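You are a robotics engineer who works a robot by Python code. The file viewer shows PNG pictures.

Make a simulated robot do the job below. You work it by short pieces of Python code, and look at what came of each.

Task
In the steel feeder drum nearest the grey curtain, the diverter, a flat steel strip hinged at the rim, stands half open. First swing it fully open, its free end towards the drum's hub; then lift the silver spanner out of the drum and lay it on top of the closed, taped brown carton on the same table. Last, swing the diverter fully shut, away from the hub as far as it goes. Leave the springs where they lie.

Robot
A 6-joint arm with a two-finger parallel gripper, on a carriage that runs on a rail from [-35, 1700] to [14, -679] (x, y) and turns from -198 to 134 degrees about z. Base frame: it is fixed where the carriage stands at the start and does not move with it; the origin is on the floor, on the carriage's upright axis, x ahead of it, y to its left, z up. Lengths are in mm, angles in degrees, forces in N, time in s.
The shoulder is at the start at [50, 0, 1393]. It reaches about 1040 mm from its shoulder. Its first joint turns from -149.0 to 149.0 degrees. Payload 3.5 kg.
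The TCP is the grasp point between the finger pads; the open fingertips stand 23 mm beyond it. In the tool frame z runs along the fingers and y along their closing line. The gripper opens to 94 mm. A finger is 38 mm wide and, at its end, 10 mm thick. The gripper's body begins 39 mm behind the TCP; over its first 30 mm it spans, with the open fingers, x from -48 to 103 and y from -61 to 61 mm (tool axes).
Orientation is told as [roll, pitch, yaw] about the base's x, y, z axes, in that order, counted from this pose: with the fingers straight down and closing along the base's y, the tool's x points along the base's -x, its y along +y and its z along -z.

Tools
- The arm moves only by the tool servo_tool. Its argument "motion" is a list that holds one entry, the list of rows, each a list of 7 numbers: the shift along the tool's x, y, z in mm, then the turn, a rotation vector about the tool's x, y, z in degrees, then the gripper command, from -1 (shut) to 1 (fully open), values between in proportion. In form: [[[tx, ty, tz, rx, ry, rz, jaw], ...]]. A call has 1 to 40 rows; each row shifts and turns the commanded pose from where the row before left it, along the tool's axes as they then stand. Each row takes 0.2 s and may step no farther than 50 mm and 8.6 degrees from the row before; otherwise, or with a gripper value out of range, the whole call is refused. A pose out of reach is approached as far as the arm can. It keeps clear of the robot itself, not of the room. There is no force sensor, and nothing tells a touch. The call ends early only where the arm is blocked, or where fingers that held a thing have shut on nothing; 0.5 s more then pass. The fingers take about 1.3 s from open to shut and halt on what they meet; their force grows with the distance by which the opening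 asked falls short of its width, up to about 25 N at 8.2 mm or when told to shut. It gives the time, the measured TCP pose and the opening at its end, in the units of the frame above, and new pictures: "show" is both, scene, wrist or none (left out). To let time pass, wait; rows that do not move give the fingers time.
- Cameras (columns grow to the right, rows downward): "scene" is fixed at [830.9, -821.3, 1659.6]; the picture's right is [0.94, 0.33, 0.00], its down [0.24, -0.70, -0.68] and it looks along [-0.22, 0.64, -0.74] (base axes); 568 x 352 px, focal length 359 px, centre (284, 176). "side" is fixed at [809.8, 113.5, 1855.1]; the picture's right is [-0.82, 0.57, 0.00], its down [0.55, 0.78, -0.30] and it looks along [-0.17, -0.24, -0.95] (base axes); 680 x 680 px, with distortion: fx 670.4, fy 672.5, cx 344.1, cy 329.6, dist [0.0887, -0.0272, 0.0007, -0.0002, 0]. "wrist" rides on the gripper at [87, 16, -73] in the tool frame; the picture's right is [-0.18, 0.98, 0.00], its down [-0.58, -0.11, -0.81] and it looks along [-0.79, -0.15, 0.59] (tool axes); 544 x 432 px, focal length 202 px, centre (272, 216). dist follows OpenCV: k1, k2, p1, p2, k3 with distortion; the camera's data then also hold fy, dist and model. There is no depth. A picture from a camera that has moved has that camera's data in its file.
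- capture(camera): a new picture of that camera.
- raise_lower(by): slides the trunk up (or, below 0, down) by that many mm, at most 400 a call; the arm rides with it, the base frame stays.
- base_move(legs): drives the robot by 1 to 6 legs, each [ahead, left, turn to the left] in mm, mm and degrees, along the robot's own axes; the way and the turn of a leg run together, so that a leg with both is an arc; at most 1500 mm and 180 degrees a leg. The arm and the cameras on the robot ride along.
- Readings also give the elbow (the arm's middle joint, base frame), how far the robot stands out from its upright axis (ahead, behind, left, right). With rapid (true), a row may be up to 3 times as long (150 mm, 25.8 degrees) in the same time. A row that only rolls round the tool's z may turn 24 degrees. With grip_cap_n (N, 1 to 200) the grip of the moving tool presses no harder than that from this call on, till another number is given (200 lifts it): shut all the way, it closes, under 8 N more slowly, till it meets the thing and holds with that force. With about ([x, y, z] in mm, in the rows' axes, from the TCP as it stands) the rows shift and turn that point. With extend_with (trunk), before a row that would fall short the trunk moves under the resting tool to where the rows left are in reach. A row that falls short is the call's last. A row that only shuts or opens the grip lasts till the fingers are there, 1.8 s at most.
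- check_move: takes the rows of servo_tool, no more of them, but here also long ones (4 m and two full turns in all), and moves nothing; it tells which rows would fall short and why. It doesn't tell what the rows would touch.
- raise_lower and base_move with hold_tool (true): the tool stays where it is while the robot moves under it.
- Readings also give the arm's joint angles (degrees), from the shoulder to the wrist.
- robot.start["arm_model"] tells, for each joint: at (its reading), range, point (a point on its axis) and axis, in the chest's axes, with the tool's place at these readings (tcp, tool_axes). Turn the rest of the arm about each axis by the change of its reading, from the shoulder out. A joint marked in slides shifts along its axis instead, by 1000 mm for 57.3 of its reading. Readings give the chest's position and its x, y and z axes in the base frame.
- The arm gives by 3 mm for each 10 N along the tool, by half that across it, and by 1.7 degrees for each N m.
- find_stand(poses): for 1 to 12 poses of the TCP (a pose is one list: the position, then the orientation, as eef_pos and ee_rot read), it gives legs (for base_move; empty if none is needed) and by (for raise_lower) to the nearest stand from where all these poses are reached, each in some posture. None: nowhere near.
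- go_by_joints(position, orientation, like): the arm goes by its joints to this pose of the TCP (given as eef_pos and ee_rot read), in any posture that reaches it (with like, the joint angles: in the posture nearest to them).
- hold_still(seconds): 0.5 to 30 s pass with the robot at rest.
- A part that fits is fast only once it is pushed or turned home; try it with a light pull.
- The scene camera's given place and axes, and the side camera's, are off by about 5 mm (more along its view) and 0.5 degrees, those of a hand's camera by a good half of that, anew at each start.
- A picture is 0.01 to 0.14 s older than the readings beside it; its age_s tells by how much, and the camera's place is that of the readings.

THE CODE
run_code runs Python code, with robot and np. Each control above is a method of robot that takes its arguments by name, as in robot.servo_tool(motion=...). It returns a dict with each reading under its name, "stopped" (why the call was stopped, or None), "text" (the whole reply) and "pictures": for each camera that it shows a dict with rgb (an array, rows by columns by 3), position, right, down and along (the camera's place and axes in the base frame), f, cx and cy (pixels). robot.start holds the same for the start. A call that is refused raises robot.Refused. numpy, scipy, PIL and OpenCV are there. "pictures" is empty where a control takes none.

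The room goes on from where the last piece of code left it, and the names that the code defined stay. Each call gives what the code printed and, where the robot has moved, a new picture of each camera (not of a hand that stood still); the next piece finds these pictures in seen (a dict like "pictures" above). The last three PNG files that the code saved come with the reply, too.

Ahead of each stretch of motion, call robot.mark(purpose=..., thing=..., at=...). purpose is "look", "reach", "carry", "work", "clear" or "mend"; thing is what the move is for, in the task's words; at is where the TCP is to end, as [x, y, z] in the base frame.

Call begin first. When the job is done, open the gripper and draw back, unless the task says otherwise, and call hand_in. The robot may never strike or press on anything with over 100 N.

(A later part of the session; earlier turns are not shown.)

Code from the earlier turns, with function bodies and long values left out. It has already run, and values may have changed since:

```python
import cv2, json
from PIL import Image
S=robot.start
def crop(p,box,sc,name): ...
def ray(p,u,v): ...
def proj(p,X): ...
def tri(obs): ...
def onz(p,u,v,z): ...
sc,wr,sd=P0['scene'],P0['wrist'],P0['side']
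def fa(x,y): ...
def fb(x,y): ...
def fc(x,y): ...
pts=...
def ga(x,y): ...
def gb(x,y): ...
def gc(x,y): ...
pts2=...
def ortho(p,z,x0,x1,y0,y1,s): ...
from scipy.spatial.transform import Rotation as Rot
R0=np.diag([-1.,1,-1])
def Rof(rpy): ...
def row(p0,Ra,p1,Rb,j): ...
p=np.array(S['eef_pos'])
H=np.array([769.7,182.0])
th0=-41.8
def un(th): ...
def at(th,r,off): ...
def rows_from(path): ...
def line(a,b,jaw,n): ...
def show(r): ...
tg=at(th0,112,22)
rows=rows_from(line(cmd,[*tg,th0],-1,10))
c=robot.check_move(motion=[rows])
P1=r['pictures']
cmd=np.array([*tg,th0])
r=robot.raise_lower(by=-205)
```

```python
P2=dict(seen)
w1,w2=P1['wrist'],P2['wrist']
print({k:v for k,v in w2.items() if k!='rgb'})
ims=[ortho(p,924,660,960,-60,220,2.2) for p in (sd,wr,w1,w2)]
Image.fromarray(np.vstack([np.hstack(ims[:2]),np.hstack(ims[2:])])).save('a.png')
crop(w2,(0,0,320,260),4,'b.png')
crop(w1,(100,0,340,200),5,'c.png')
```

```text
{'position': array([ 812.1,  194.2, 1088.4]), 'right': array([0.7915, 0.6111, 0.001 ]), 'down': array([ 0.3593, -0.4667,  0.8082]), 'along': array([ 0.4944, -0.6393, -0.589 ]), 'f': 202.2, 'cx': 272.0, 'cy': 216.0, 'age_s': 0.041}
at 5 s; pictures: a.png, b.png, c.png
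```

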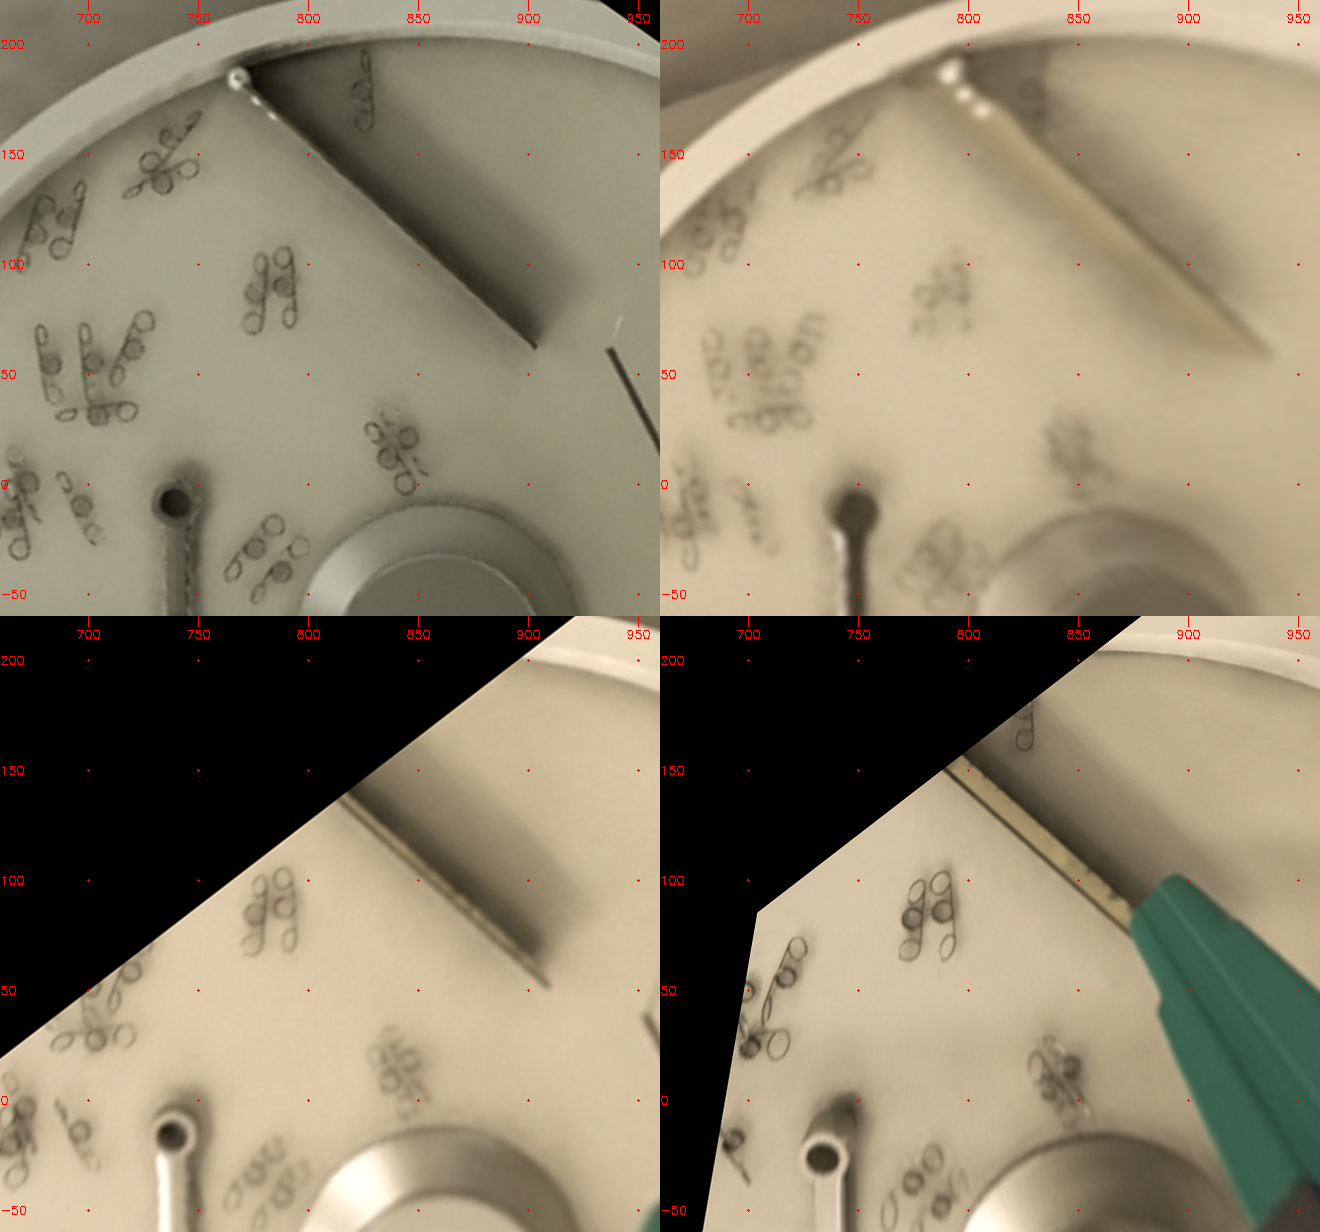

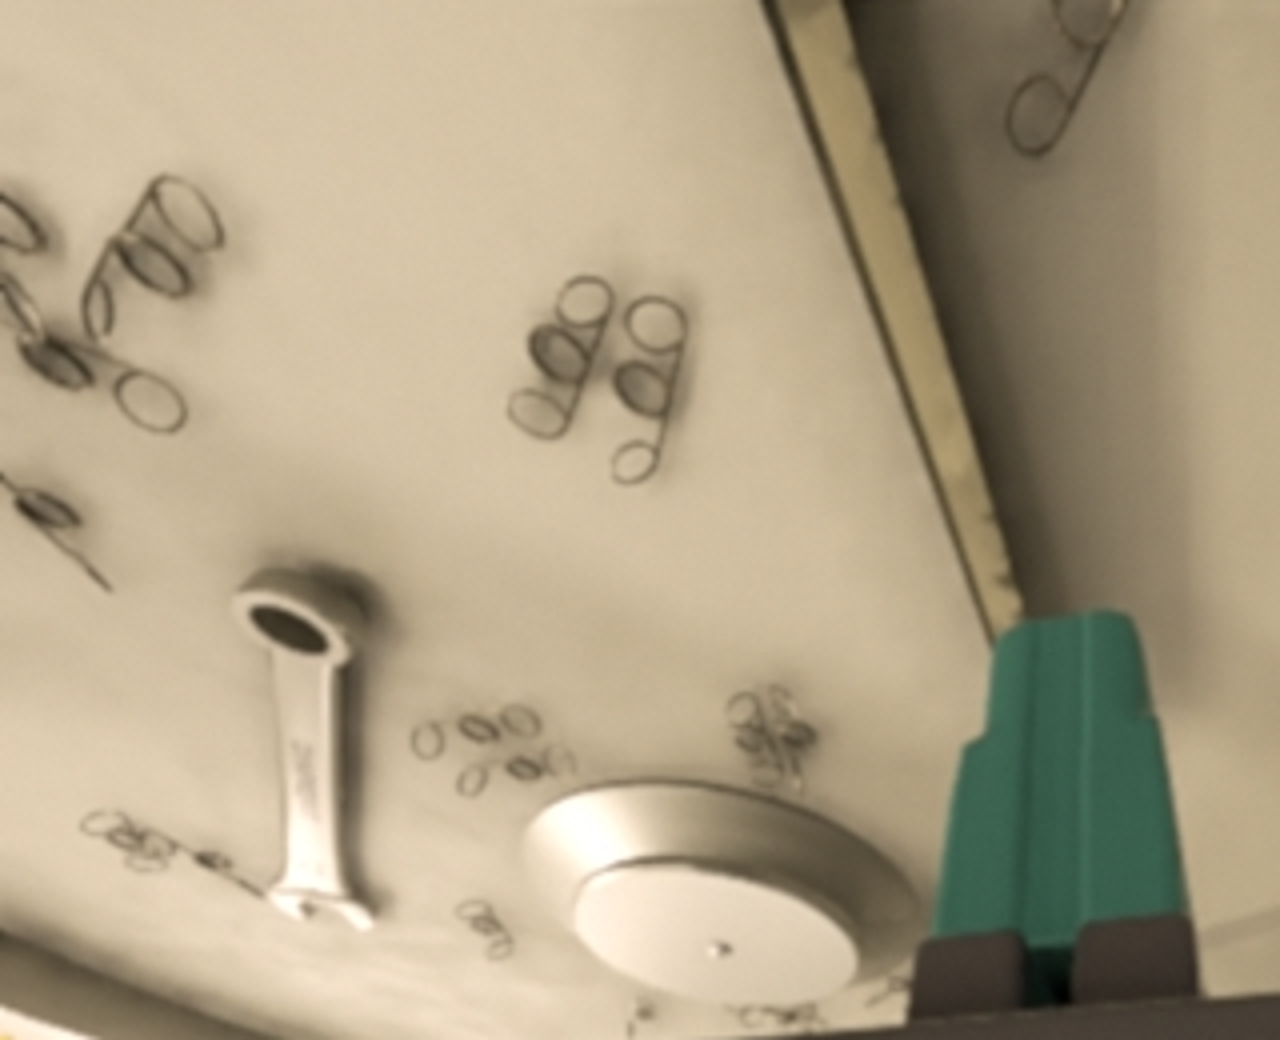

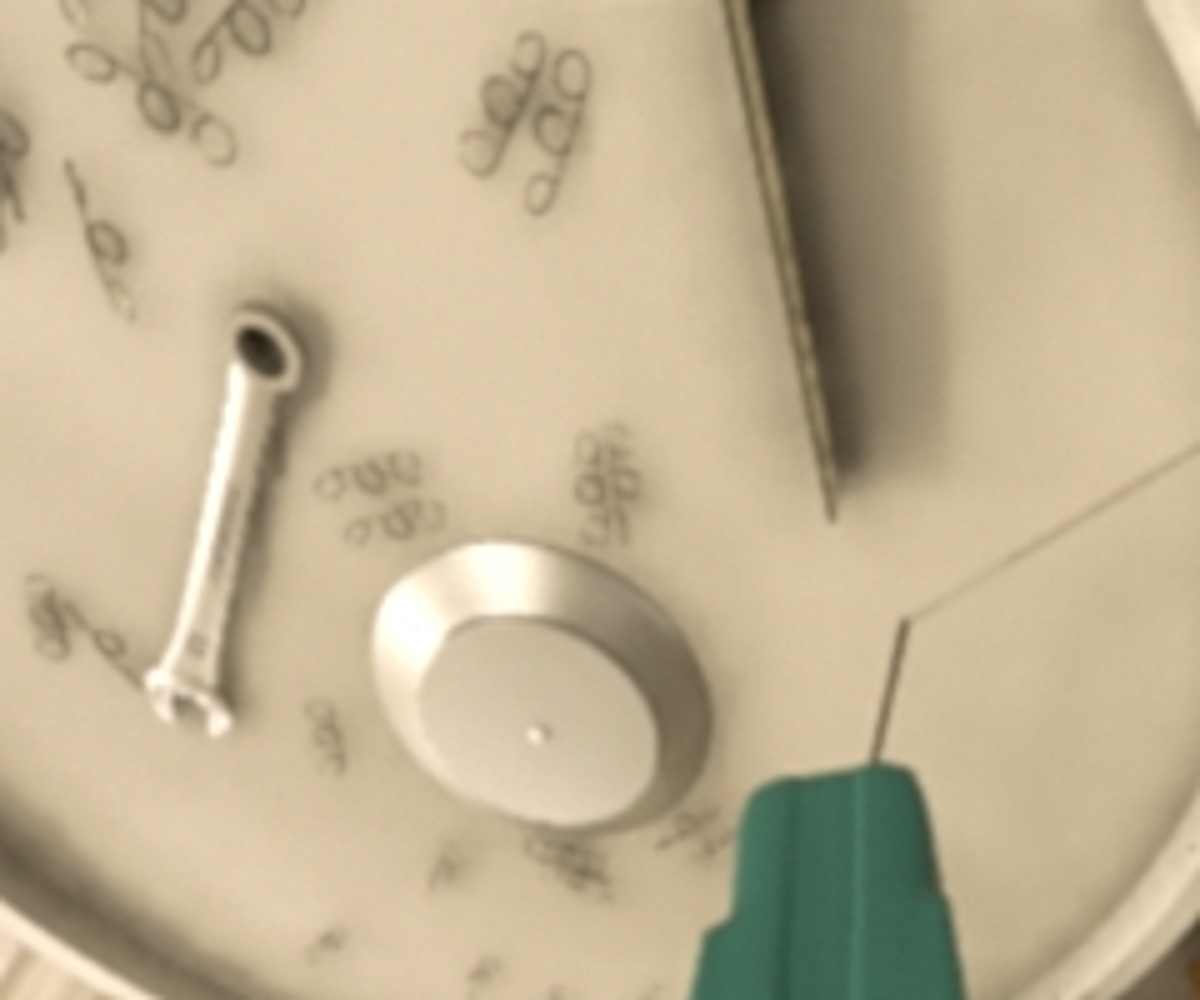

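```python
from scipy.optimize import least_squares
def h2(x,y):return(w2,x/4-.5,y/4-.5)
def h1(x,y):return(w1,100+x/5-.5,y/5-.5)
def os_(x,y,p=sd):  # from ortho tile
    return (p,*proj(p,[660+x/2.2,220-y/2.2,924]))
OB={'hinge':pts['hinge'],
'hub':pts['hub']+[h2(720,948),h1(538,734)],
'tiptop':pts['tiptop']+[h1(831,520)],
'g1':pts['g1']+[h1(905,621)],'g2':pts['g2'],
'ring':[ga(635,805),fb(425,326),h2(289,628),h1(261,351)],
's1':[os_(283,257),h2(656,323),h1(572,72)],
's2':[os_(290,319),h2(634,461),h1(541,193)],
's3':[os_(253,323),h2(537,412),h1(480,152)],
's4':[os_(262,263),h2(584,301),h1(530,52)],
's5':[os_(366,122),h2(1037,116)],
's6':[os_(127,411),h2(150,400),h1(212,140)],
's7':[ga(782,695),h2(48,510),h1(107,243),fb(352,317)],
's8':[ga(453,822),h2(480,728),h1(372,474)],
's9':[ga(384,815),h2(523,768),h1(400,520)],
's10':[ga(386,256),h2(211,859),h1(109,645)],
'sprA':pts2['sprA']+[h2(485,925),h1(327,738)],
}
for k in ['c1','c2','c3','c4','sprB','sprC','sprD','sprE','sprF','sprH']:OB[k]=pts2[k]
def kind(p): return 0 if p['rgb'].shape[0]==352 else (1 if p['rgb'].shape[0]==680 else 2)
def adj(p,q):
    q=q[6*kind(p):6*kind(p)+6]
    Rc=np.stack([p['right'],p['down'],p['along']],1)
    Rn=Rc@Rot.from_rotvec(q[3:],degrees=True).as_matrix()
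    d=dict(p);d.update(position=p['position']+Rc@q[:3],right=Rn[:,0],down=Rn[:,1],along=Rn[:,2]);return d
def BA(OB,extra=None):
    ks=list(OB);X0=np.concatenate([np.zeros(18)]+[tri(OB[k])[0] for k in ks])
    sig=np.array([3,3,6,.3,.3,.3]*2+[1.7,1.7,2.5,.2,.2,.2])
    def f(x):
        res=[x[:18]/sig]
        for i,k in enumerate(ks):
            for p,u,v in OB[k]: res.append((proj(adj(p,x),x[18+3*i:21+3*i])-[u,v])/.4)
        if extra: res.append(extra(x))
        return np.concatenate(res)
    s=least_squares(f,X0);C=np.linalg.inv(s.jac.T@s.jac);sdv=np.sqrt(np.diag(C))
    print('rms',np.sqrt(np.mean(s.fun**2)),s.x[:18].round(2).reshape(3,6))
    out={}
    for i,k in enumerate(ks): out[k]=s.x[18+3*i:21+3*i];print(k,out[k].round(1),sdv[18+3*i:21+3*i].round(1))
    return s.x[:18],out
Q,XP=BA(OB)
# finger geometry check (tool frame)
Rt=Rof(r['ee_rot']);pt=np.array(r['eef_pos'])
for c in [(19,10,23),(19,-10,23),(19,0,23),(19,0,-23)]:
    print(c,(proj(w2,pt+Rt@c)+.5)*4,(proj(adj(w2,Q),pt+Rt@c)+.5)*4)
```

```text
rms 0.5052046857403117 [[ 0.72 -1.05 -0.52  0.1  -0.03 -0.07]
 [ 1.47 -1.7  -3.14 -0.08 -0.17 -0.19]
 [ 1.36 -0.29  1.59  0.13 -0.11 -0.  ]]
hinge [769.1 182.3 953.6] [1.1 1.2 2.2]
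hub [860.  -75.9 945. ] [0.8 1.  1.9]
tiptop [901.4  64.2 953.6] [1.  1.  2.1]
g1 [929.2  65.8 987.9] [1.  1.1 2.1]
g2 [994.5 -58.4 987.2] [1.1 1.1 2.1]
ring [740.9  -8.  935.8] [0.9 1.1 1.9]
s1 [789.4 103.4 929.7] [1.  1.1 2.1]
s2 [792.5  75.5 929.5] [0.9 1.1 2. ]
s3 [775.7  73.5 928.6] [1.  1.1 2. ]
s4 [779.5 100.9 932. ] [1.  1.1 2.1]
s5 [826.6 164.9 927.3] [1.1 1.1 3.3]
s6 [718.7  33.  929.6] [1.  1.1 1.9]
s7 [698.5 -10.3 928.8] [0.9 1.1 1.9]
s8 [777.  -29.4 927.3] [0.8 1.2 1.9]
s9 [789.  -39.4 927.6] [0.8 1.2 1.9]
s10 [ 715.1 -151.3  928.5] [0.8 1.3 1.9]
sprA [ 791.9 -144.1  928.3] [0.8 1.1 1.9]
c1 [ 524.7 -523.6  786.1] [1.6 2.1 3. ]
c2 [ 379.5 -323.2  787.1] [1.8 1.9 3. ]
c3 [ 511.8 -228.2  782.9] [1.4 1.6 2.9]
c4 [ 656.1 -429.2  783.3] [1.4 1.8 2.8]
sprB [ 824.2 -272.6  929.5] [1.  1.3 2.2]
sprC [ 896.2 -251.2  927.7] [1.  1.3 2.2]
sprD [ 935.2 -251.3  931.2] [1.1 1.3 2.2]
sprE [ 975.1 -219.4  928.9] [1.1 1.3 2.2]
sprF [1013.9 -188.   927.8] [1.2 1.3 2.2]
sprH [1081.2 -133.4  928.9] [1.3 1.4 2.3]
(19, 10, 23) [1138.6694739  607.7333819] [1130.96111315  608.19405859]
(19, -10, 23) [1000.50092192  629.37642068] [991.22451192 630.22360949]
(19, 0, 23) [1068.69923481  618.69368058] [1060.17519705  619.35349662]
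(19, 0, -23) [1062.22224032  884.71502259] [1050.36699926  889.66924812]
at 5 s; pictures: none, as the robot has not moved
```

```python
H=np.array([769.2,182.3])
r=robot.raise_lower(by=-55.5);show(r)
assert r['stopped'] is None
w3=robot.capture(camera='wrist')['pictures']['wrist']
def arc(th_a,th_b,n,r_,off): return [(*at(t,r_,off),t,-1) for t in np.linspace(th_a,th_b,n+1)[1:]]
path=[(*cmd,-1),(*at(th0,112,17),th0,-1),(*at(th0,112,11.5),th0,-1)]+arc(th0,-55,6,112,11)
e=path[-1]
robot.mark(purpose='work',thing='diverter',at=[float(e[0]),float(e[1]),960.0])
r=robot.servo_tool(motion=[rows_from(path)],show='both');show(r);cmd=np.array(e[:3]);print(cmd)
P3=r['pictures']
def view(P,name='a.png'):
    ims=[]
    for k in ('wrist','scene'):
        im=ortho(adj(P[k],Q),953,740,980,-10,220,3)
        for t in range(-75,5,5):
            a=at(t,182,0);b=at(t,190,0);c=at(t,198,0)
            f=lambda a:(int((a[0]-740)*3),int((220-a[1])*3))
            cv2.line(im,f(a),f(b),(0,0,255),1);cv2.putText(im,str(t),f(c),0,.35,(0,0,255))
        ims.append(im)
    Image.fromarray(np.hstack(ims)).save(name)
view(P3)
```

```text
{'stopped': None, 'clock': 6.2, 'eef_pos': [868.2, 123.2, 960.4], 'ee_rot': [0.0, -0.2, -41.8], 'grip_width': 0.0, 'joint angles': [-8.6, 0.0, 12.4, 12.0, -0.1, -89.8, 50.4], 'chest position': [0.2, 0.5, 1132.1]}
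{'stopped': None, 'clock': 8.2, 'eef_pos': [844.4, 99.2, 960.4], 'ee_rot': [0.2, 0.0, -54.9], 'grip_width': 0.0, 'joint angles': [-7.0, 0.0, 11.7, 11.2, 0.0, -89.8, 62.0], 'chest position': [0.4, 0.5, 1133.5]}
[842.45123336  96.86431184 -55.        ]
at 8 s; pictures: scene, wrist, side, a.png
```

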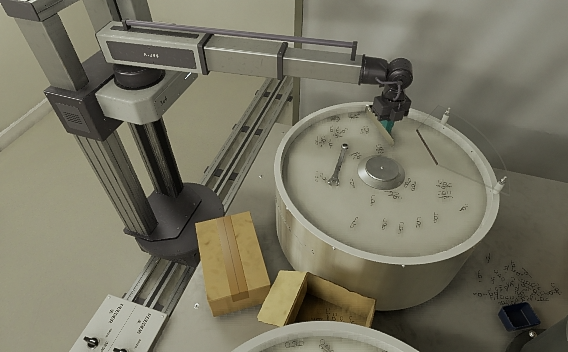

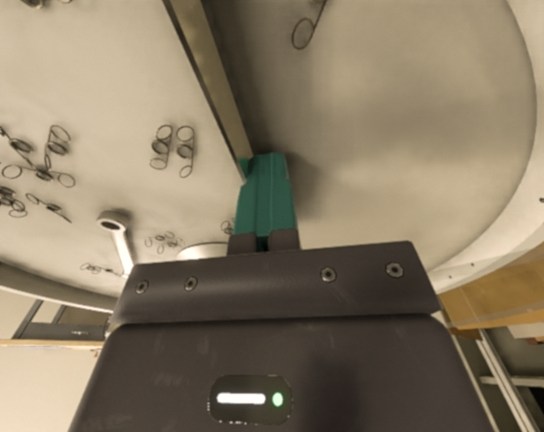

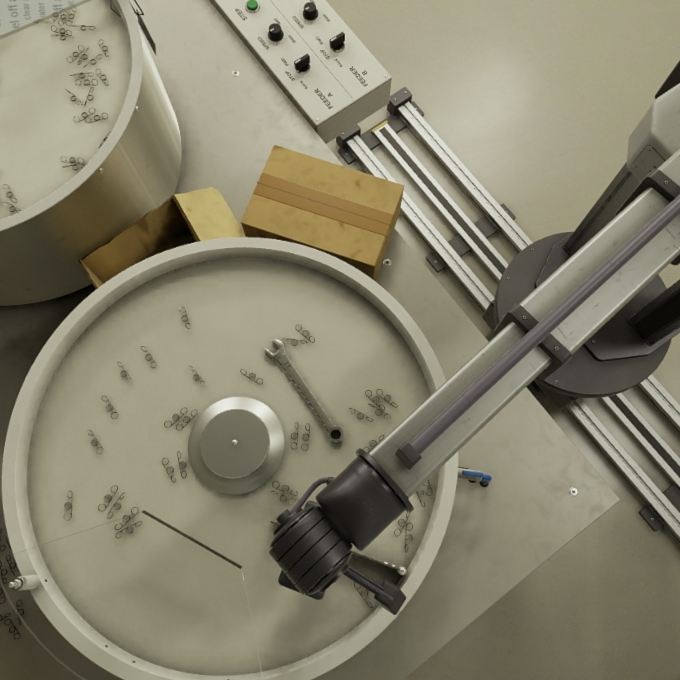

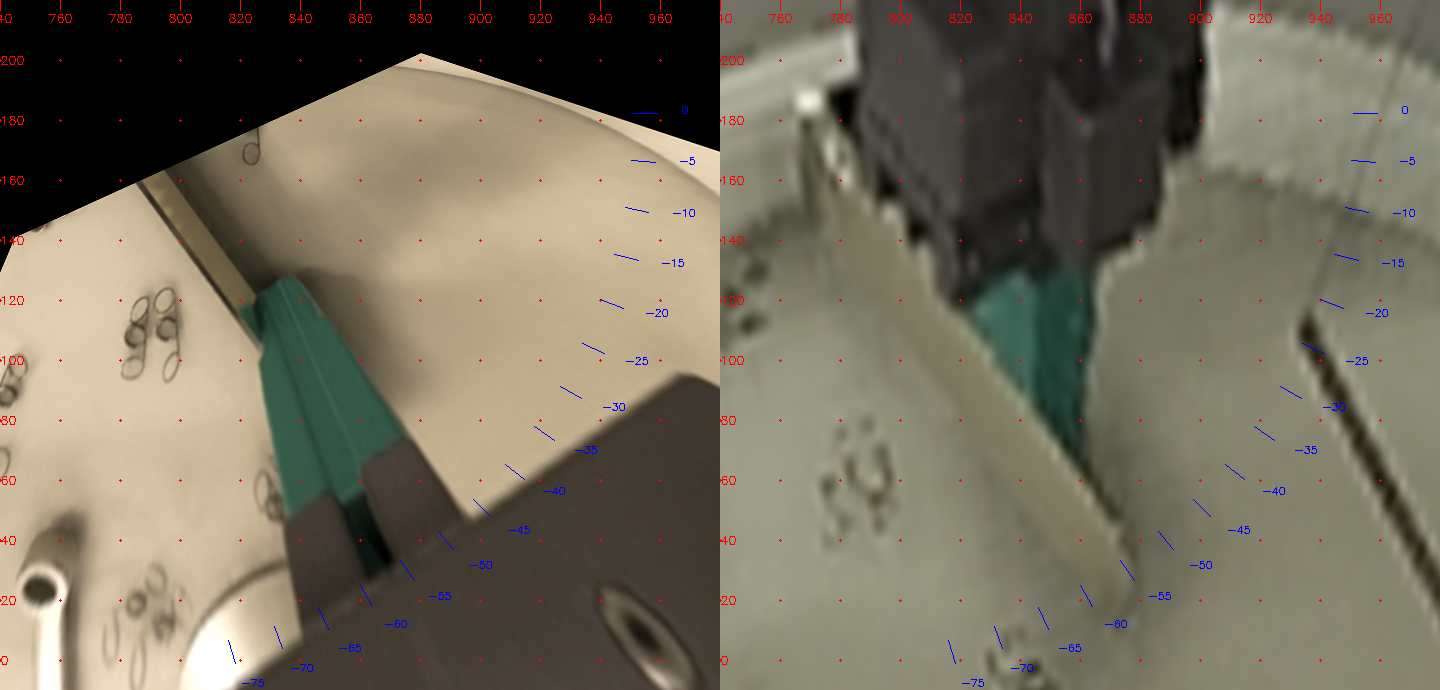

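```python
def polar(r):
    d=np.array(r['eef_pos'][:2])-H
    return np.linalg.norm(d).round(1),np.degrees(np.arctan2(d[1],d[0])).round(2)
c=robot.capture(camera='scene');print(c['text']);print(polar(r))
def push(th_b,n,off,r_=112):
    global cmd
    path=[(*cmd,-1)]+arc(cmd[2],th_b,n,r_,off);e=path[-1]
    robot.mark(purpose='work',thing='diverter',at=[float(e[0]),float(e[1]),960.0])
    r=robot.servo_tool(motion=[rows_from(path)],show='both');show(r);cmd=np.array(e[:3])
    print('cmd',cmd,'lag',np.array(r['eef_pos'][:2])-cmd[:2],polar(r));view(r['pictures']);return r
r=push(-58,2,11);P4=r['pictures']
```

```text
taken
(np.float64(112.1), np.float64(-47.86))
{'stopped': None, 'clock': 9.1, 'eef_pos': [842.9, 97.7, 960.5], 'ee_rot': [0.6, -0.2, -57.5], 'grip_width': 0.0, 'joint angles': [-6.9, 0.0, 11.6, 11.1, 0.1, -89.4, 64.3], 'chest position': [0.6, 0.9, 1133.7]}
cmd [837.87948665  93.14772514 -58.        ] lag [5.02051335 4.55227486] (np.float64(112.2), np.float64(-48.94))
at 9 s; pictures: scene, wrist, side, a.png
```

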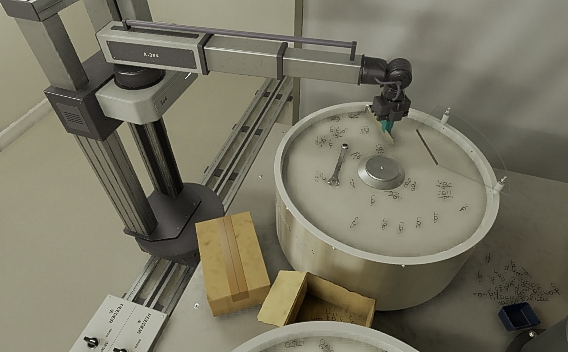

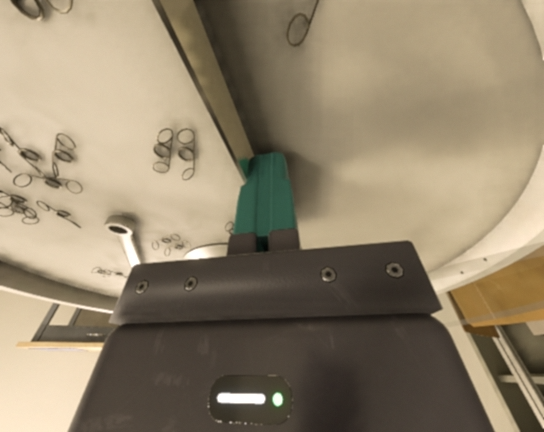

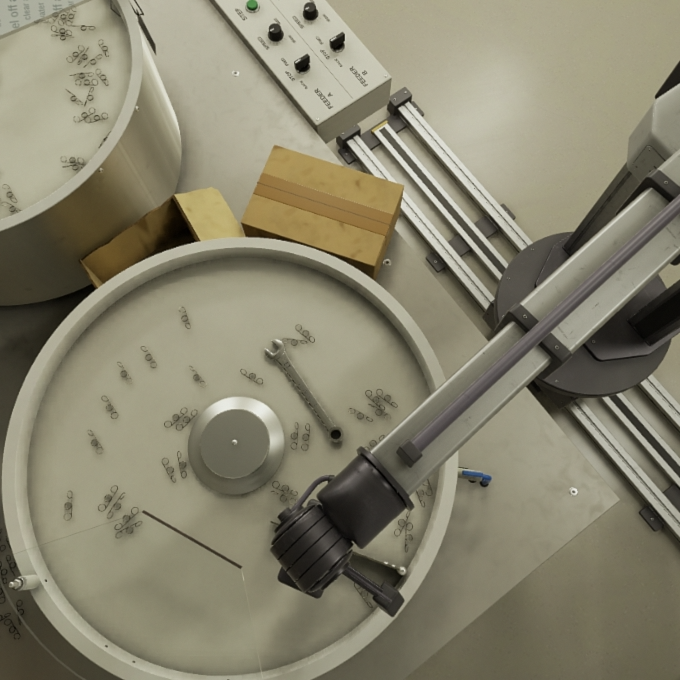

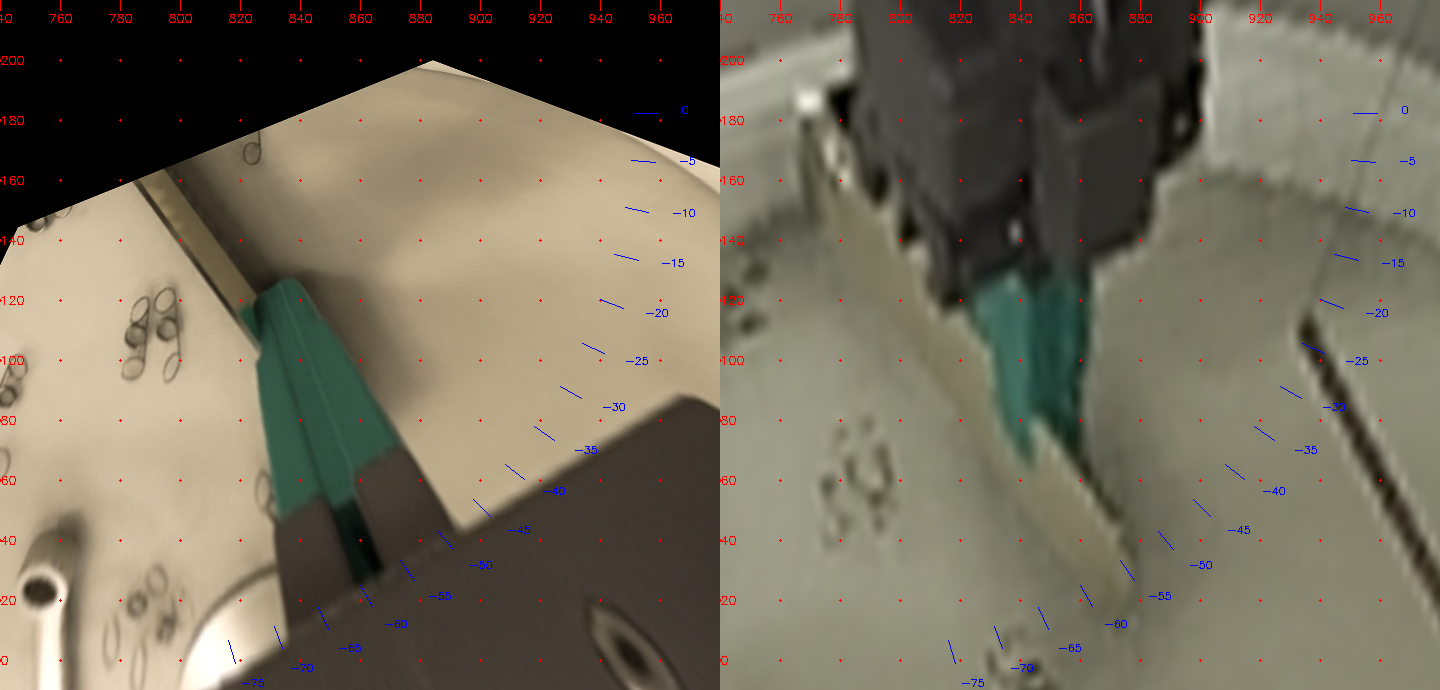

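```python
sdA=adj(sd,Q)
for a in [(483,548),(420,575),(395,420),(335,440),(560,660),(505,690)]: print(a,onz(sdA,*ga(*a)[1:],931).round(1))
e=(*at(-53.4,112,18),-55,-1)
robot.mark(purpose='clear',thing='diverter',at=[float(e[0]),float(e[1]),1000.0])
r=robot.servo_tool(motion=[rows_from(line(cmd,e[:3],-1,3))],show='both');show(r);cmd=np.array(e[:3]);print(cmd)
P5=r['pictures'];view(P5)
assert r['stopped'] is None
r=robot.raise_lower(by=40);show(r)
assert r['stopped'] is None
cur=np.array([*r['eef_pos'][:2],r['ee_rot'][2]])
tg=[743.5,-84,-89.5]
robot.mark(purpose='reach',thing='silver spanner',at=[743.5,-84.0,950.0])
r=robot.servo_tool(motion=[rows_from(line(cur,tg,-0.15,8))]);show(r);cmd=np.array(tg)
```

```text
(483, 548) [736.1 -78.1 931. ]
(420, 575) [751.7 -81.2 931. ]
(395, 420) [ 736.1 -115.6  931. ]
(335, 440) [ 750.4 -119.6  931. ]
(560, 660) [736. -46. 931.]
(505, 690) [750.4 -47.4 931. ]
{'stopped': None, 'clock': 10.0, 'eef_pos': [849.5, 103.4, 960.7], 'ee_rot': [-0.2, -0.2, -55.2], 'grip_width': 0.0, 'joint angles': [-7.4, 0.0, 11.9, 11.4, -0.3, -90.1, 62.6], 'chest position': [0.2, -0.0, 1133.4]}
[850.42790055 103.11649053 -55.        ]
{'stopped': None, 'clock': 11.1, 'eef_pos': [849.4, 103.2, 1000.3], 'ee_rot': [-0.2, -0.2, -55.3], 'grip_width': 0.0, 'joint angles': [-7.4, 0.0, 11.9, 11.4, -0.2, -90.1, 62.7], 'chest position': [0.3, 1.2, 1174.6]}
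{'stopped': None, 'clock': 13.0, 'eef_pos': [747.4, -83.9, 1001.5], 'ee_rot': [0.1, -0.1, -89.0], 'grip_width': 39.9, 'joint angles': [6.8, 0.0, 8.8, 8.4, -0.1, -89.9, 82.2], 'chest position': [0.2, 1.2, 1174.6]}
at 13 s; pictures: scene, wrist, side, a.png
```

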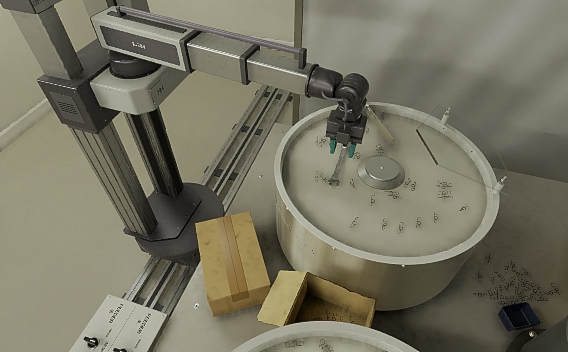

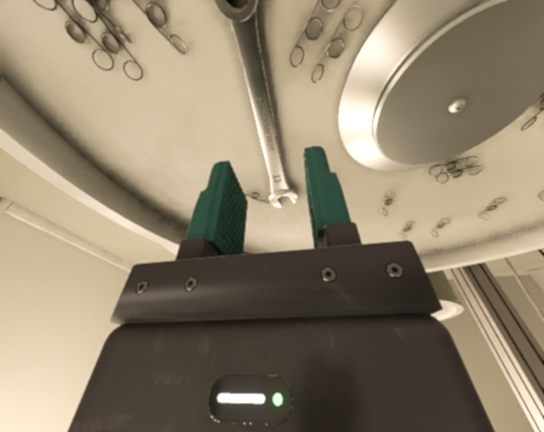

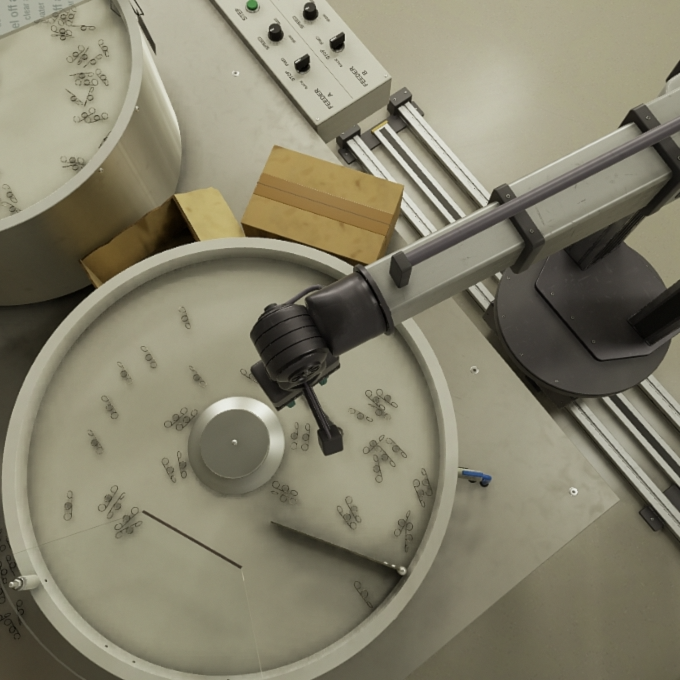

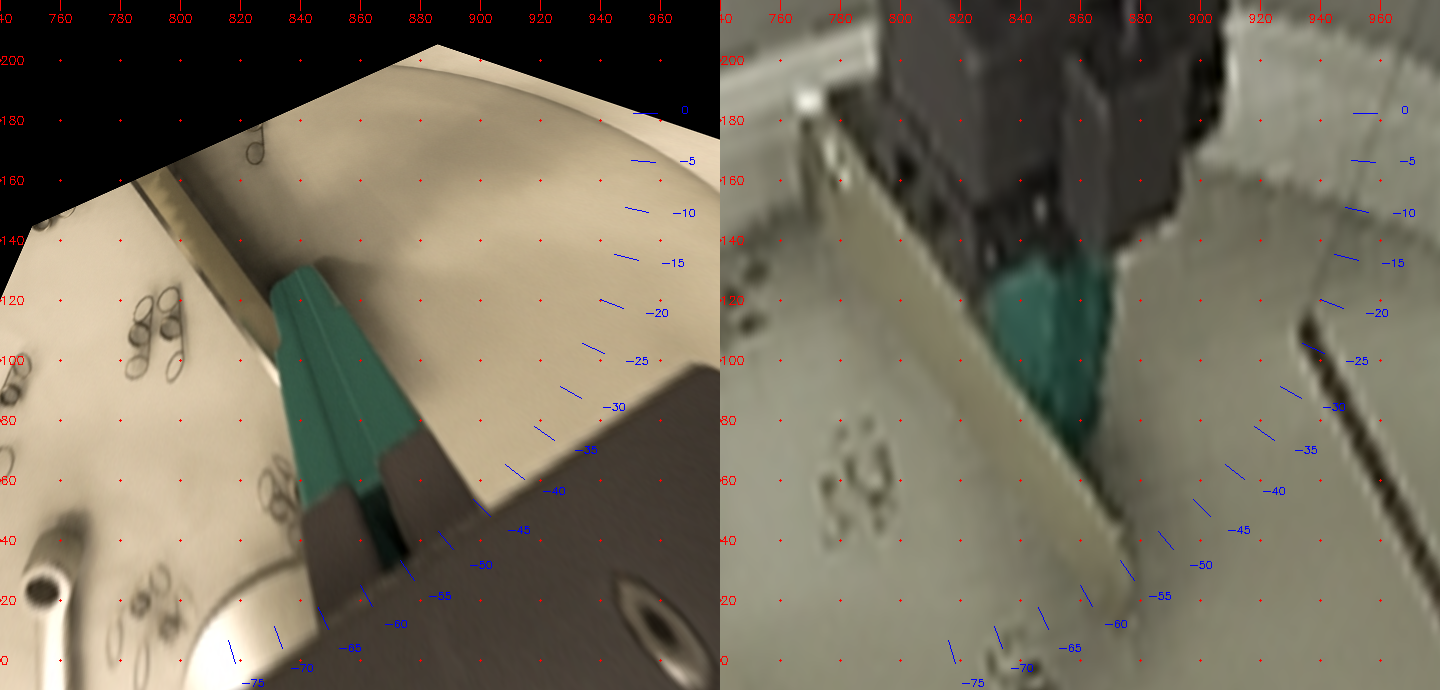

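```python
P6=dict(seen);w6=P6['wrist']
def tcp_from_cam(w):
    # same rigid link as at w2
    Rc2=np.stack([w2['right'],w2['down'],w2['along']],1);Rc=np.stack([w['right'],w['down'],w['along']],1)
    return w['position']+Rc@Rc2.T@(pt-w2['position'])
for w in (wr,w1,w3,P3['wrist'],P4['wrist'],P5['wrist'],w6): print(tcp_from_cam(w).round(1))
t=onz(adj(P6['side'],Q),271,521.5,953);print(t,np.degrees(np.arctan2(*(t[:2]-H)[::-1])))
ims=[ortho(adj(p,Q),930,670,830,-190,20,4.2) for p in (sd,w6)]
Image.fromarray(np.hstack(ims)).save('a.png')
crop(w6,(130,0,410,220),5,'b.png')
crop(P5['wrist'],(0,80,280,280),5,'c.png')
```

```text
[ 617.9  107.5 1223.2]
[ 868.2  122.4 1221.6]
[868.5 123.1 961.5]
[844.8  98.7 961.6]
[843.7  97.7 961.8]
[850.6 102.1 961.6]
[ 745.4  -86.1 1000.8]
[873.71245261  39.68209218 953.        ] -53.76550291995757
at 13 s; pictures: a.png, b.png, c.png
```

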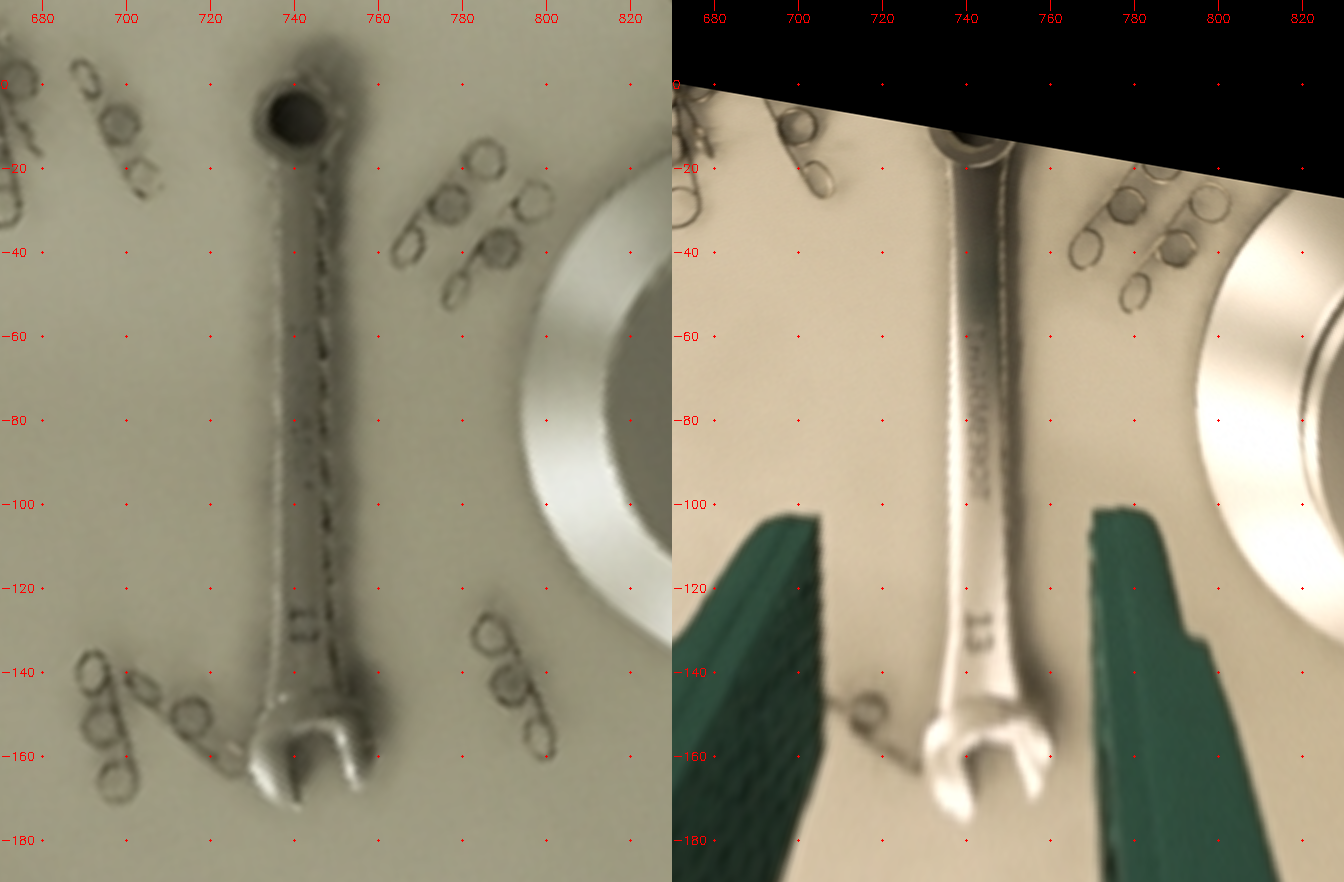

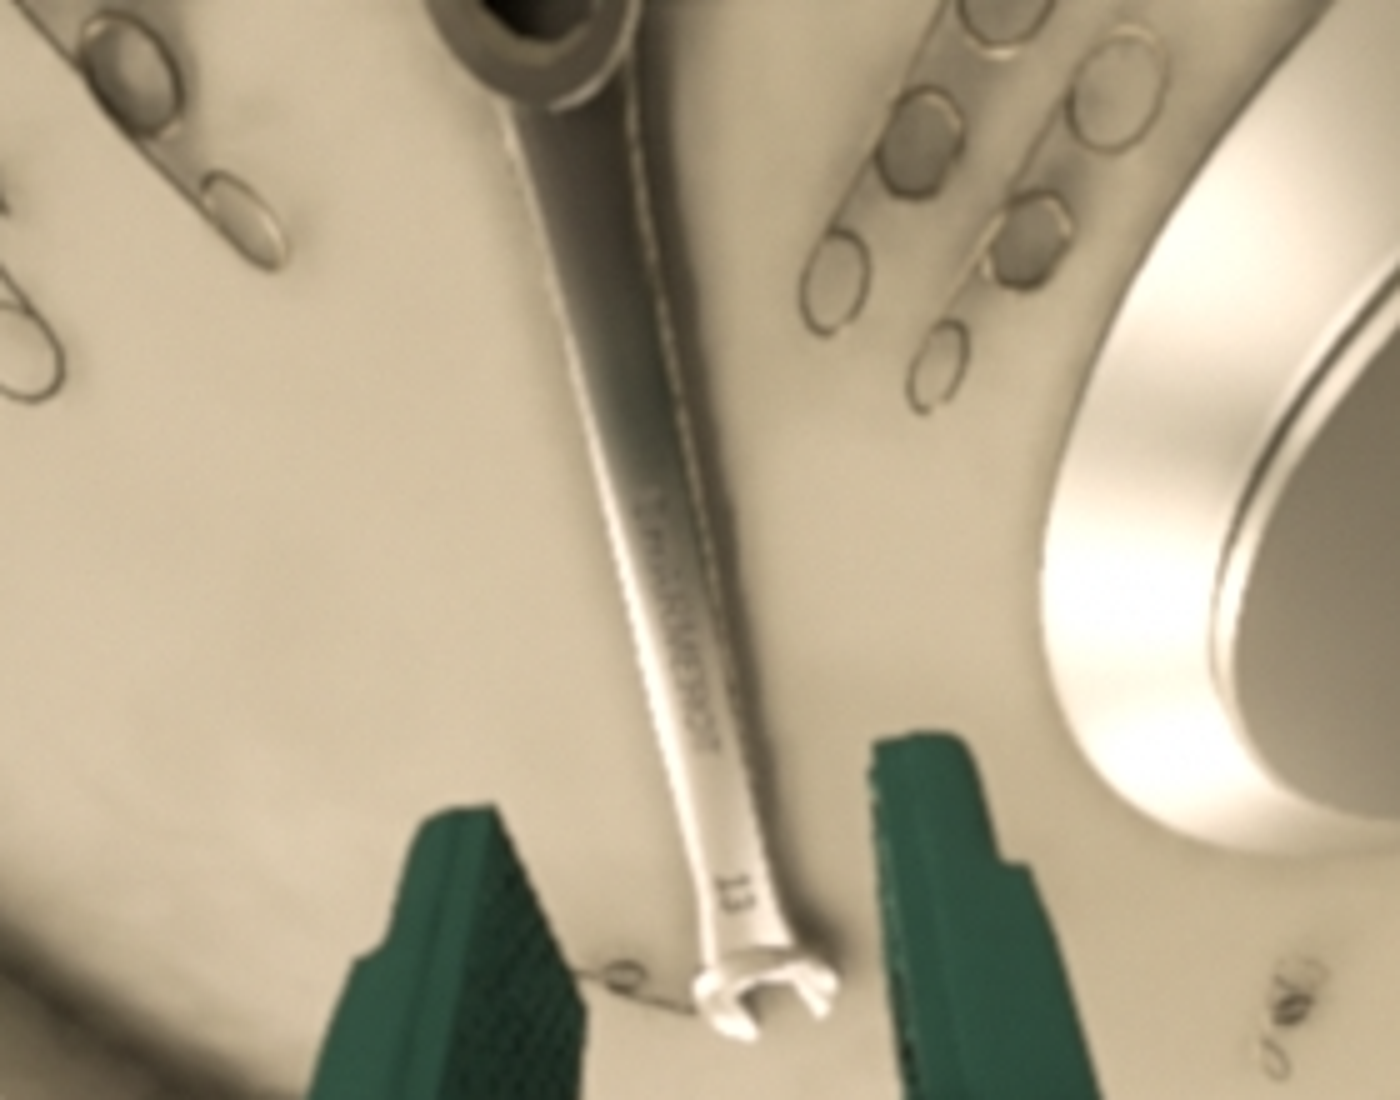

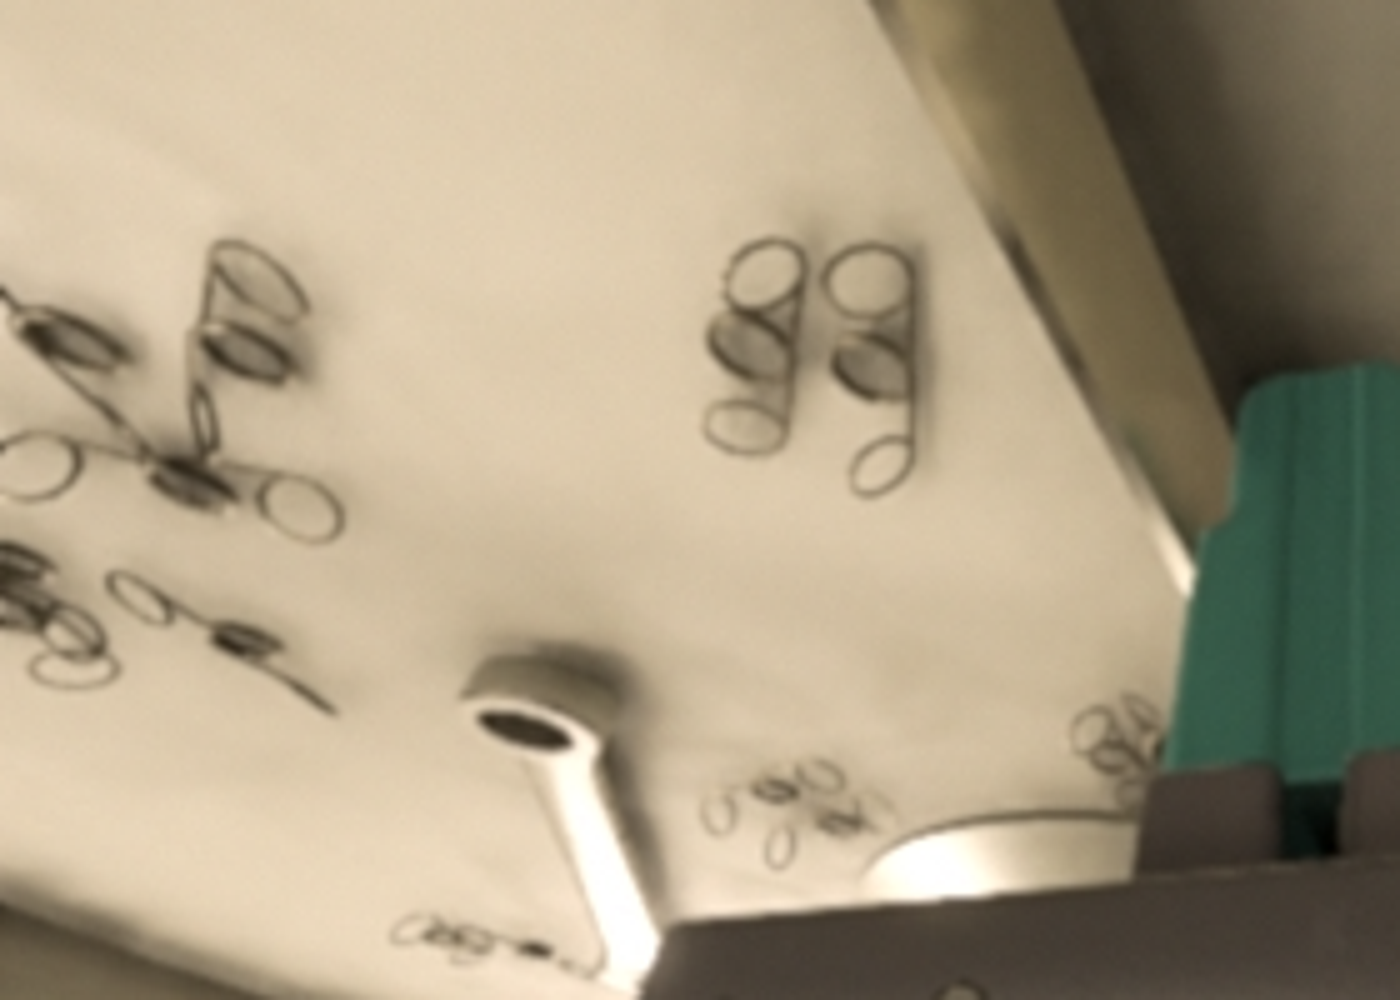

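```python
w5=P5['wrist']
def h6(x,y):return(w6,130+x/5-.5,y/5-.5)
def h5(x,y):return(w5,x/5-.5,80+y/5-.5)
OB2={k:list(v) for k,v in OB.items()}
OB2['hub']+=[(w6,457,105.5)]
OB2['ring']+=[h5(525,730)]
OB2['s1']+=[h5(868,279)];OB2['s2']+=[h5(883,466)];OB2['s3']+=[h5(746,426)];OB2['s4']+=[h5(765,274)];OB2['s6']+=[h5(301,509)]
OB2['s7']+=[h5(246,639),h6(132,76)];OB2['s8']+=[h5(776,790),h6(920,143)];OB2['s9']+=[h5(838,823),h6(1030,241)]
OB2['s10']+=[h5(535,948),h6(624,977)];OB2['sprA']+=[h6(1290,1008)]
OB2['s11']=[ga(465,763),h2(428,739),h5(718,815),h6(835,283),h1(331,484)]
OB2['s12']=[ga(400,755),h2(471,780),h5(779,848),h6(939,366),h1(358,531)]
OB2['13']=[ga(341,388),h6(735,893),h1(198,646)]
OB2['txt0']=[h2(300,742),h6(648,492)]
tips=[((19,-19.95,23),h6(495,805)),((19,19.95,23),h6(875,742))]
Rt2=Rof([0,-.2,-41.8]);ptn=w2['position']-Rt2@np.array([87,16,-73.])
for c,o in tips: print((proj(adj(w2,Q),ptn+Rt2@c)),o[1:])
def ex(x): return np.concatenate([(proj(adj(w2,x),ptn+Rt2@c)-o[1:])/1.0 for c,o in tips])
Q2,XP2=BA(OB2,ex)
```

```text
[229.44501587 157.0630947 ] (228.5, 160.5)
[300.13924264 145.76474528] (304.5, 147.9)
rms 6.399501893660416 [[ 1.365e+01 -1.095e+01  1.634e+01 -4.600e-01 -3.800e-01 -1.000e-02]
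 [-7.150e+00  1.220e+00  1.178e+01  1.100e-01 -3.000e-02 -5.500e-01]
 [ 1.920e+00 -5.360e+00  1.233e+01 -3.000e-01 -9.500e-01 -1.300e-01]]
hinge [770.9 174.3 952.9] [0.6 0.6 1.3]
hub [859.  -82.2 936.9] [0.4 0.6 0.9]
tiptop [901.   58.6 953.4] [0.5 0.6 1.2]
g1 [928.5  60.4 986.7] [0.6 0.6 1.2]
g2 [993.1 -61.1 987.7] [0.7 0.8 1.3]
ring [742.8 -12.5 930.1] [0.3 0.6 0.8]
s1 [791.5  96.2 919.9] [0.3 0.5 1. ]
s2 [794.5  68.7 921.3] [0.3 0.6 0.9]
s3 [777.4  66.5 919.5] [0.3 0.6 0.9]
s4 [781.4  93.6 921.7] [0.3 0.5 0.9]
s5 [829.2 158.4 917. ] [0.4 0.6 2.5]
s6 [720.1  26.9 921.9] [0.4 0.5 0.8]
s7 [699.5 -15.6 922.4] [0.3 0.4 0.8]
s8 [776.9 -35.6 920. ] [0.3 0.5 0.8]
s9 [788.8 -46.  919.9] [0.3 0.5 0.8]
s10 [ 715.4 -154.5  923.8] [0.4 0.7 0.9]
sprA [ 811.2 -133.9  954.2] [0.4 0.7 0.9]
c1 [ 534.4 -518.   795.4] [1.3 1.6 2.3]
c2 [ 391.2 -323.   796.2] [1.4 1.3 2.4]
c3 [ 520.2 -229.5  790.5] [1.1 1.  2.2]
c4 [ 662.6 -425.3  791.4] [1.1 1.3 2.1]
sprB [ 827.1 -270.8  934.3] [0.7 1.  1.5]
sprC [ 897.5 -249.5  932. ] [0.8 1.  1.5]
sprD [ 935.7 -249.4  935.2] [0.8 1.  1.5]
sprE [ 974.6 -218.1  932.5] [0.8 1.  1.6]
sprF [1012.5 -187.2  930.9] [0.8 1.  1.6]
sprH [1078.2 -133.5  931.2] [0.9 1.  1.7]
s11 [767.1 -44.9 923.5] [0.3 0.5 0.8]
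s12 [778.5 -54.8 924.3] [0.3 0.5 0.8]
13 [ 741.7 -134.1  924.3] [0.5 1.  1.4]
txt0 [741.1 -61.4 926.1] [0.3 0.6 1. ]
at 13 s; pictures: none, as the robot has not moved
```

```python
OB2['sprA']=OB['sprA']
Q2,XP2=BA(OB2)
# hub base circle on the floor
hb=[h6(1335,2),h6(1200,165),h6(1090,380),h6(1041,580),h6(1075,735),h6(1170,825),h6(1290,855),
 h2(524,845),h2(570,792),h2(660,779),h2(770,797),h2(870,843),h2(922,905),h5(900,845),h5(980,820),h5(1080,814),
 h1(372,650),h1(420,563),h1(510,540),h1(640,585),h1(712,715),h1(670,805),ga(60,579),ga(220,630),ga(328,850),ga(290,1010)]
def fz(x): return [np.linalg.norm(onz(adj(p,Q2),u,v,x[3])[:2]-x[:2])-x[2] for p,u,v in hb]
s=least_squares(fz,[860,-77,66,926]);print(s.x,np.round(s.fun,1))
for c,o in tips: print((proj(adj(w2,Q2),ptn+Rt2@c)),o[1:])
```

```text
rms 0.8400863486889738 [[-0.79 -1.65  5.45  0.21  0.03  0.06]
 [ 1.16 -2.38  2.19 -0.08 -0.08  0.01]
 [-1.73  0.57  2.19  0.12 -0.17  0.25]]
hinge [768.5 179.8 956.5] [0.6 0.6 2.1]
hub [857.9 -75.9 947.4] [0.5 0.6 1.8]
tiptop [899.2  62.3 956.2] [0.6 0.7 2. ]
g1 [926.8  63.8 990.3] [0.7 0.7 2. ]
g2 [991.1 -59.7 989.4] [0.8 0.9 2. ]
ring [739.7  -8.4 937.8] [0.4 0.6 1.8]
s1 [788.3 102.  932.2] [0.4 0.6 1.8]
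s2 [791.3  74.5 932.5] [0.4 0.6 1.8]
s3 [774.5  72.3 930.6] [0.4 0.6 1.8]
s4 [778.4  99.3 933.7] [0.4 0.5 1.8]
s5 [824.9 162.7 929.1] [0.5 0.6 3. ]
s6 [717.9  32.3 931.5] [0.4 0.5 1.8]
s7 [697.4 -10.4 930.4] [0.3 0.4 1.8]
s8 [775.4 -29.5 929.7] [0.4 0.5 1.8]
s9 [787.4 -39.9 929.7] [0.4 0.5 1.8]
s10 [ 713.4 -150.9  929.8] [0.5 0.7 1.8]
sprA [ 789.7 -143.9  929.7] [0.6 0.8 1.9]
c1 [ 523.  -519.6  788.5] [1.4 1.6 2.9]
c2 [ 379.4 -320.1  789.8] [1.5 1.3 3. ]
c3 [ 511.3 -226.2  785.9] [1.2 1.1 2.8]
c4 [ 653.9 -426.4  785.9] [1.2 1.4 2.7]
sprB [ 821.3 -271.5  931.4] [0.8 1.  2.2]
sprC [ 893.  -250.5  929.6] [0.9 1.  2.2]
sprD [ 931.7 -250.7  933.1] [0.9 1.1 2.1]
sprE [ 971.4 -219.2  930.8] [0.9 1.1 2.2]
sprF [1010.  -188.2  929.7] [1.  1.1 2.2]
sprH [1076.9 -134.2  930.9] [1.  1.1 2.3]
s11 [765.6 -39.1 932.7] [0.4 0.5 1.8]
s12 [777.  -49.  933.6] [0.4 0.5 1.8]
13 [ 740.3 -129.3  932.2] [0.5 1.  2.1]
txt0 [739.8 -56.1 934.8] [0.4 0.6 1.9]
[857.93213174 -75.40213902  66.0034597  930.00540142] [-0.7 -0.  -0.5  0.2  0.3  0.5  0.5 -1.   1.1  1.4  1.4  1.5  0.8 -1.5
 -1.3 -1.4  0.6 -0.3 -0.5  1.1 -0.8 -1.9  0.3  0.7 -0.6  0. ]
[234.67859225 155.33613569] (228.5, 160.5)
[306.0087055  143.53230382] (304.5, 147.9)
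at 13 s; pictures: none, as the robot has not moved
```

```python
robot.mark(purpose='reach',thing='silver spanner',at=[745.0,-85.0,949.0])
r=robot.raise_lower(by=-52);show(r)
w7=robot.capture(camera='wrist')['pictures']['wrist'];s7=robot.capture(camera='scene')['pictures']['scene']
print(tcp_from_cam(w7))
crop(w7,(130,0,410,260),4,'a.png');crop(s7,(305,125,395,200),12,'b.png')
```

```text
{'stopped': None, 'clock': 14.2, 'eef_pos': [747.4, -83.7, 949.3], 'ee_rot': [0.0, 0.0, -89.0], 'grip_width': 40.1, 'joint angles': [6.9, 0.0, 8.8, 8.4, 0.0, -90.0, 82.1], 'chest position': [-0.1, -0.9, 1120.5]}
[745.6210155  -85.04835388 949.44534186]
at 14 s; pictures: scene, wrist, side, a.png, b.png
```

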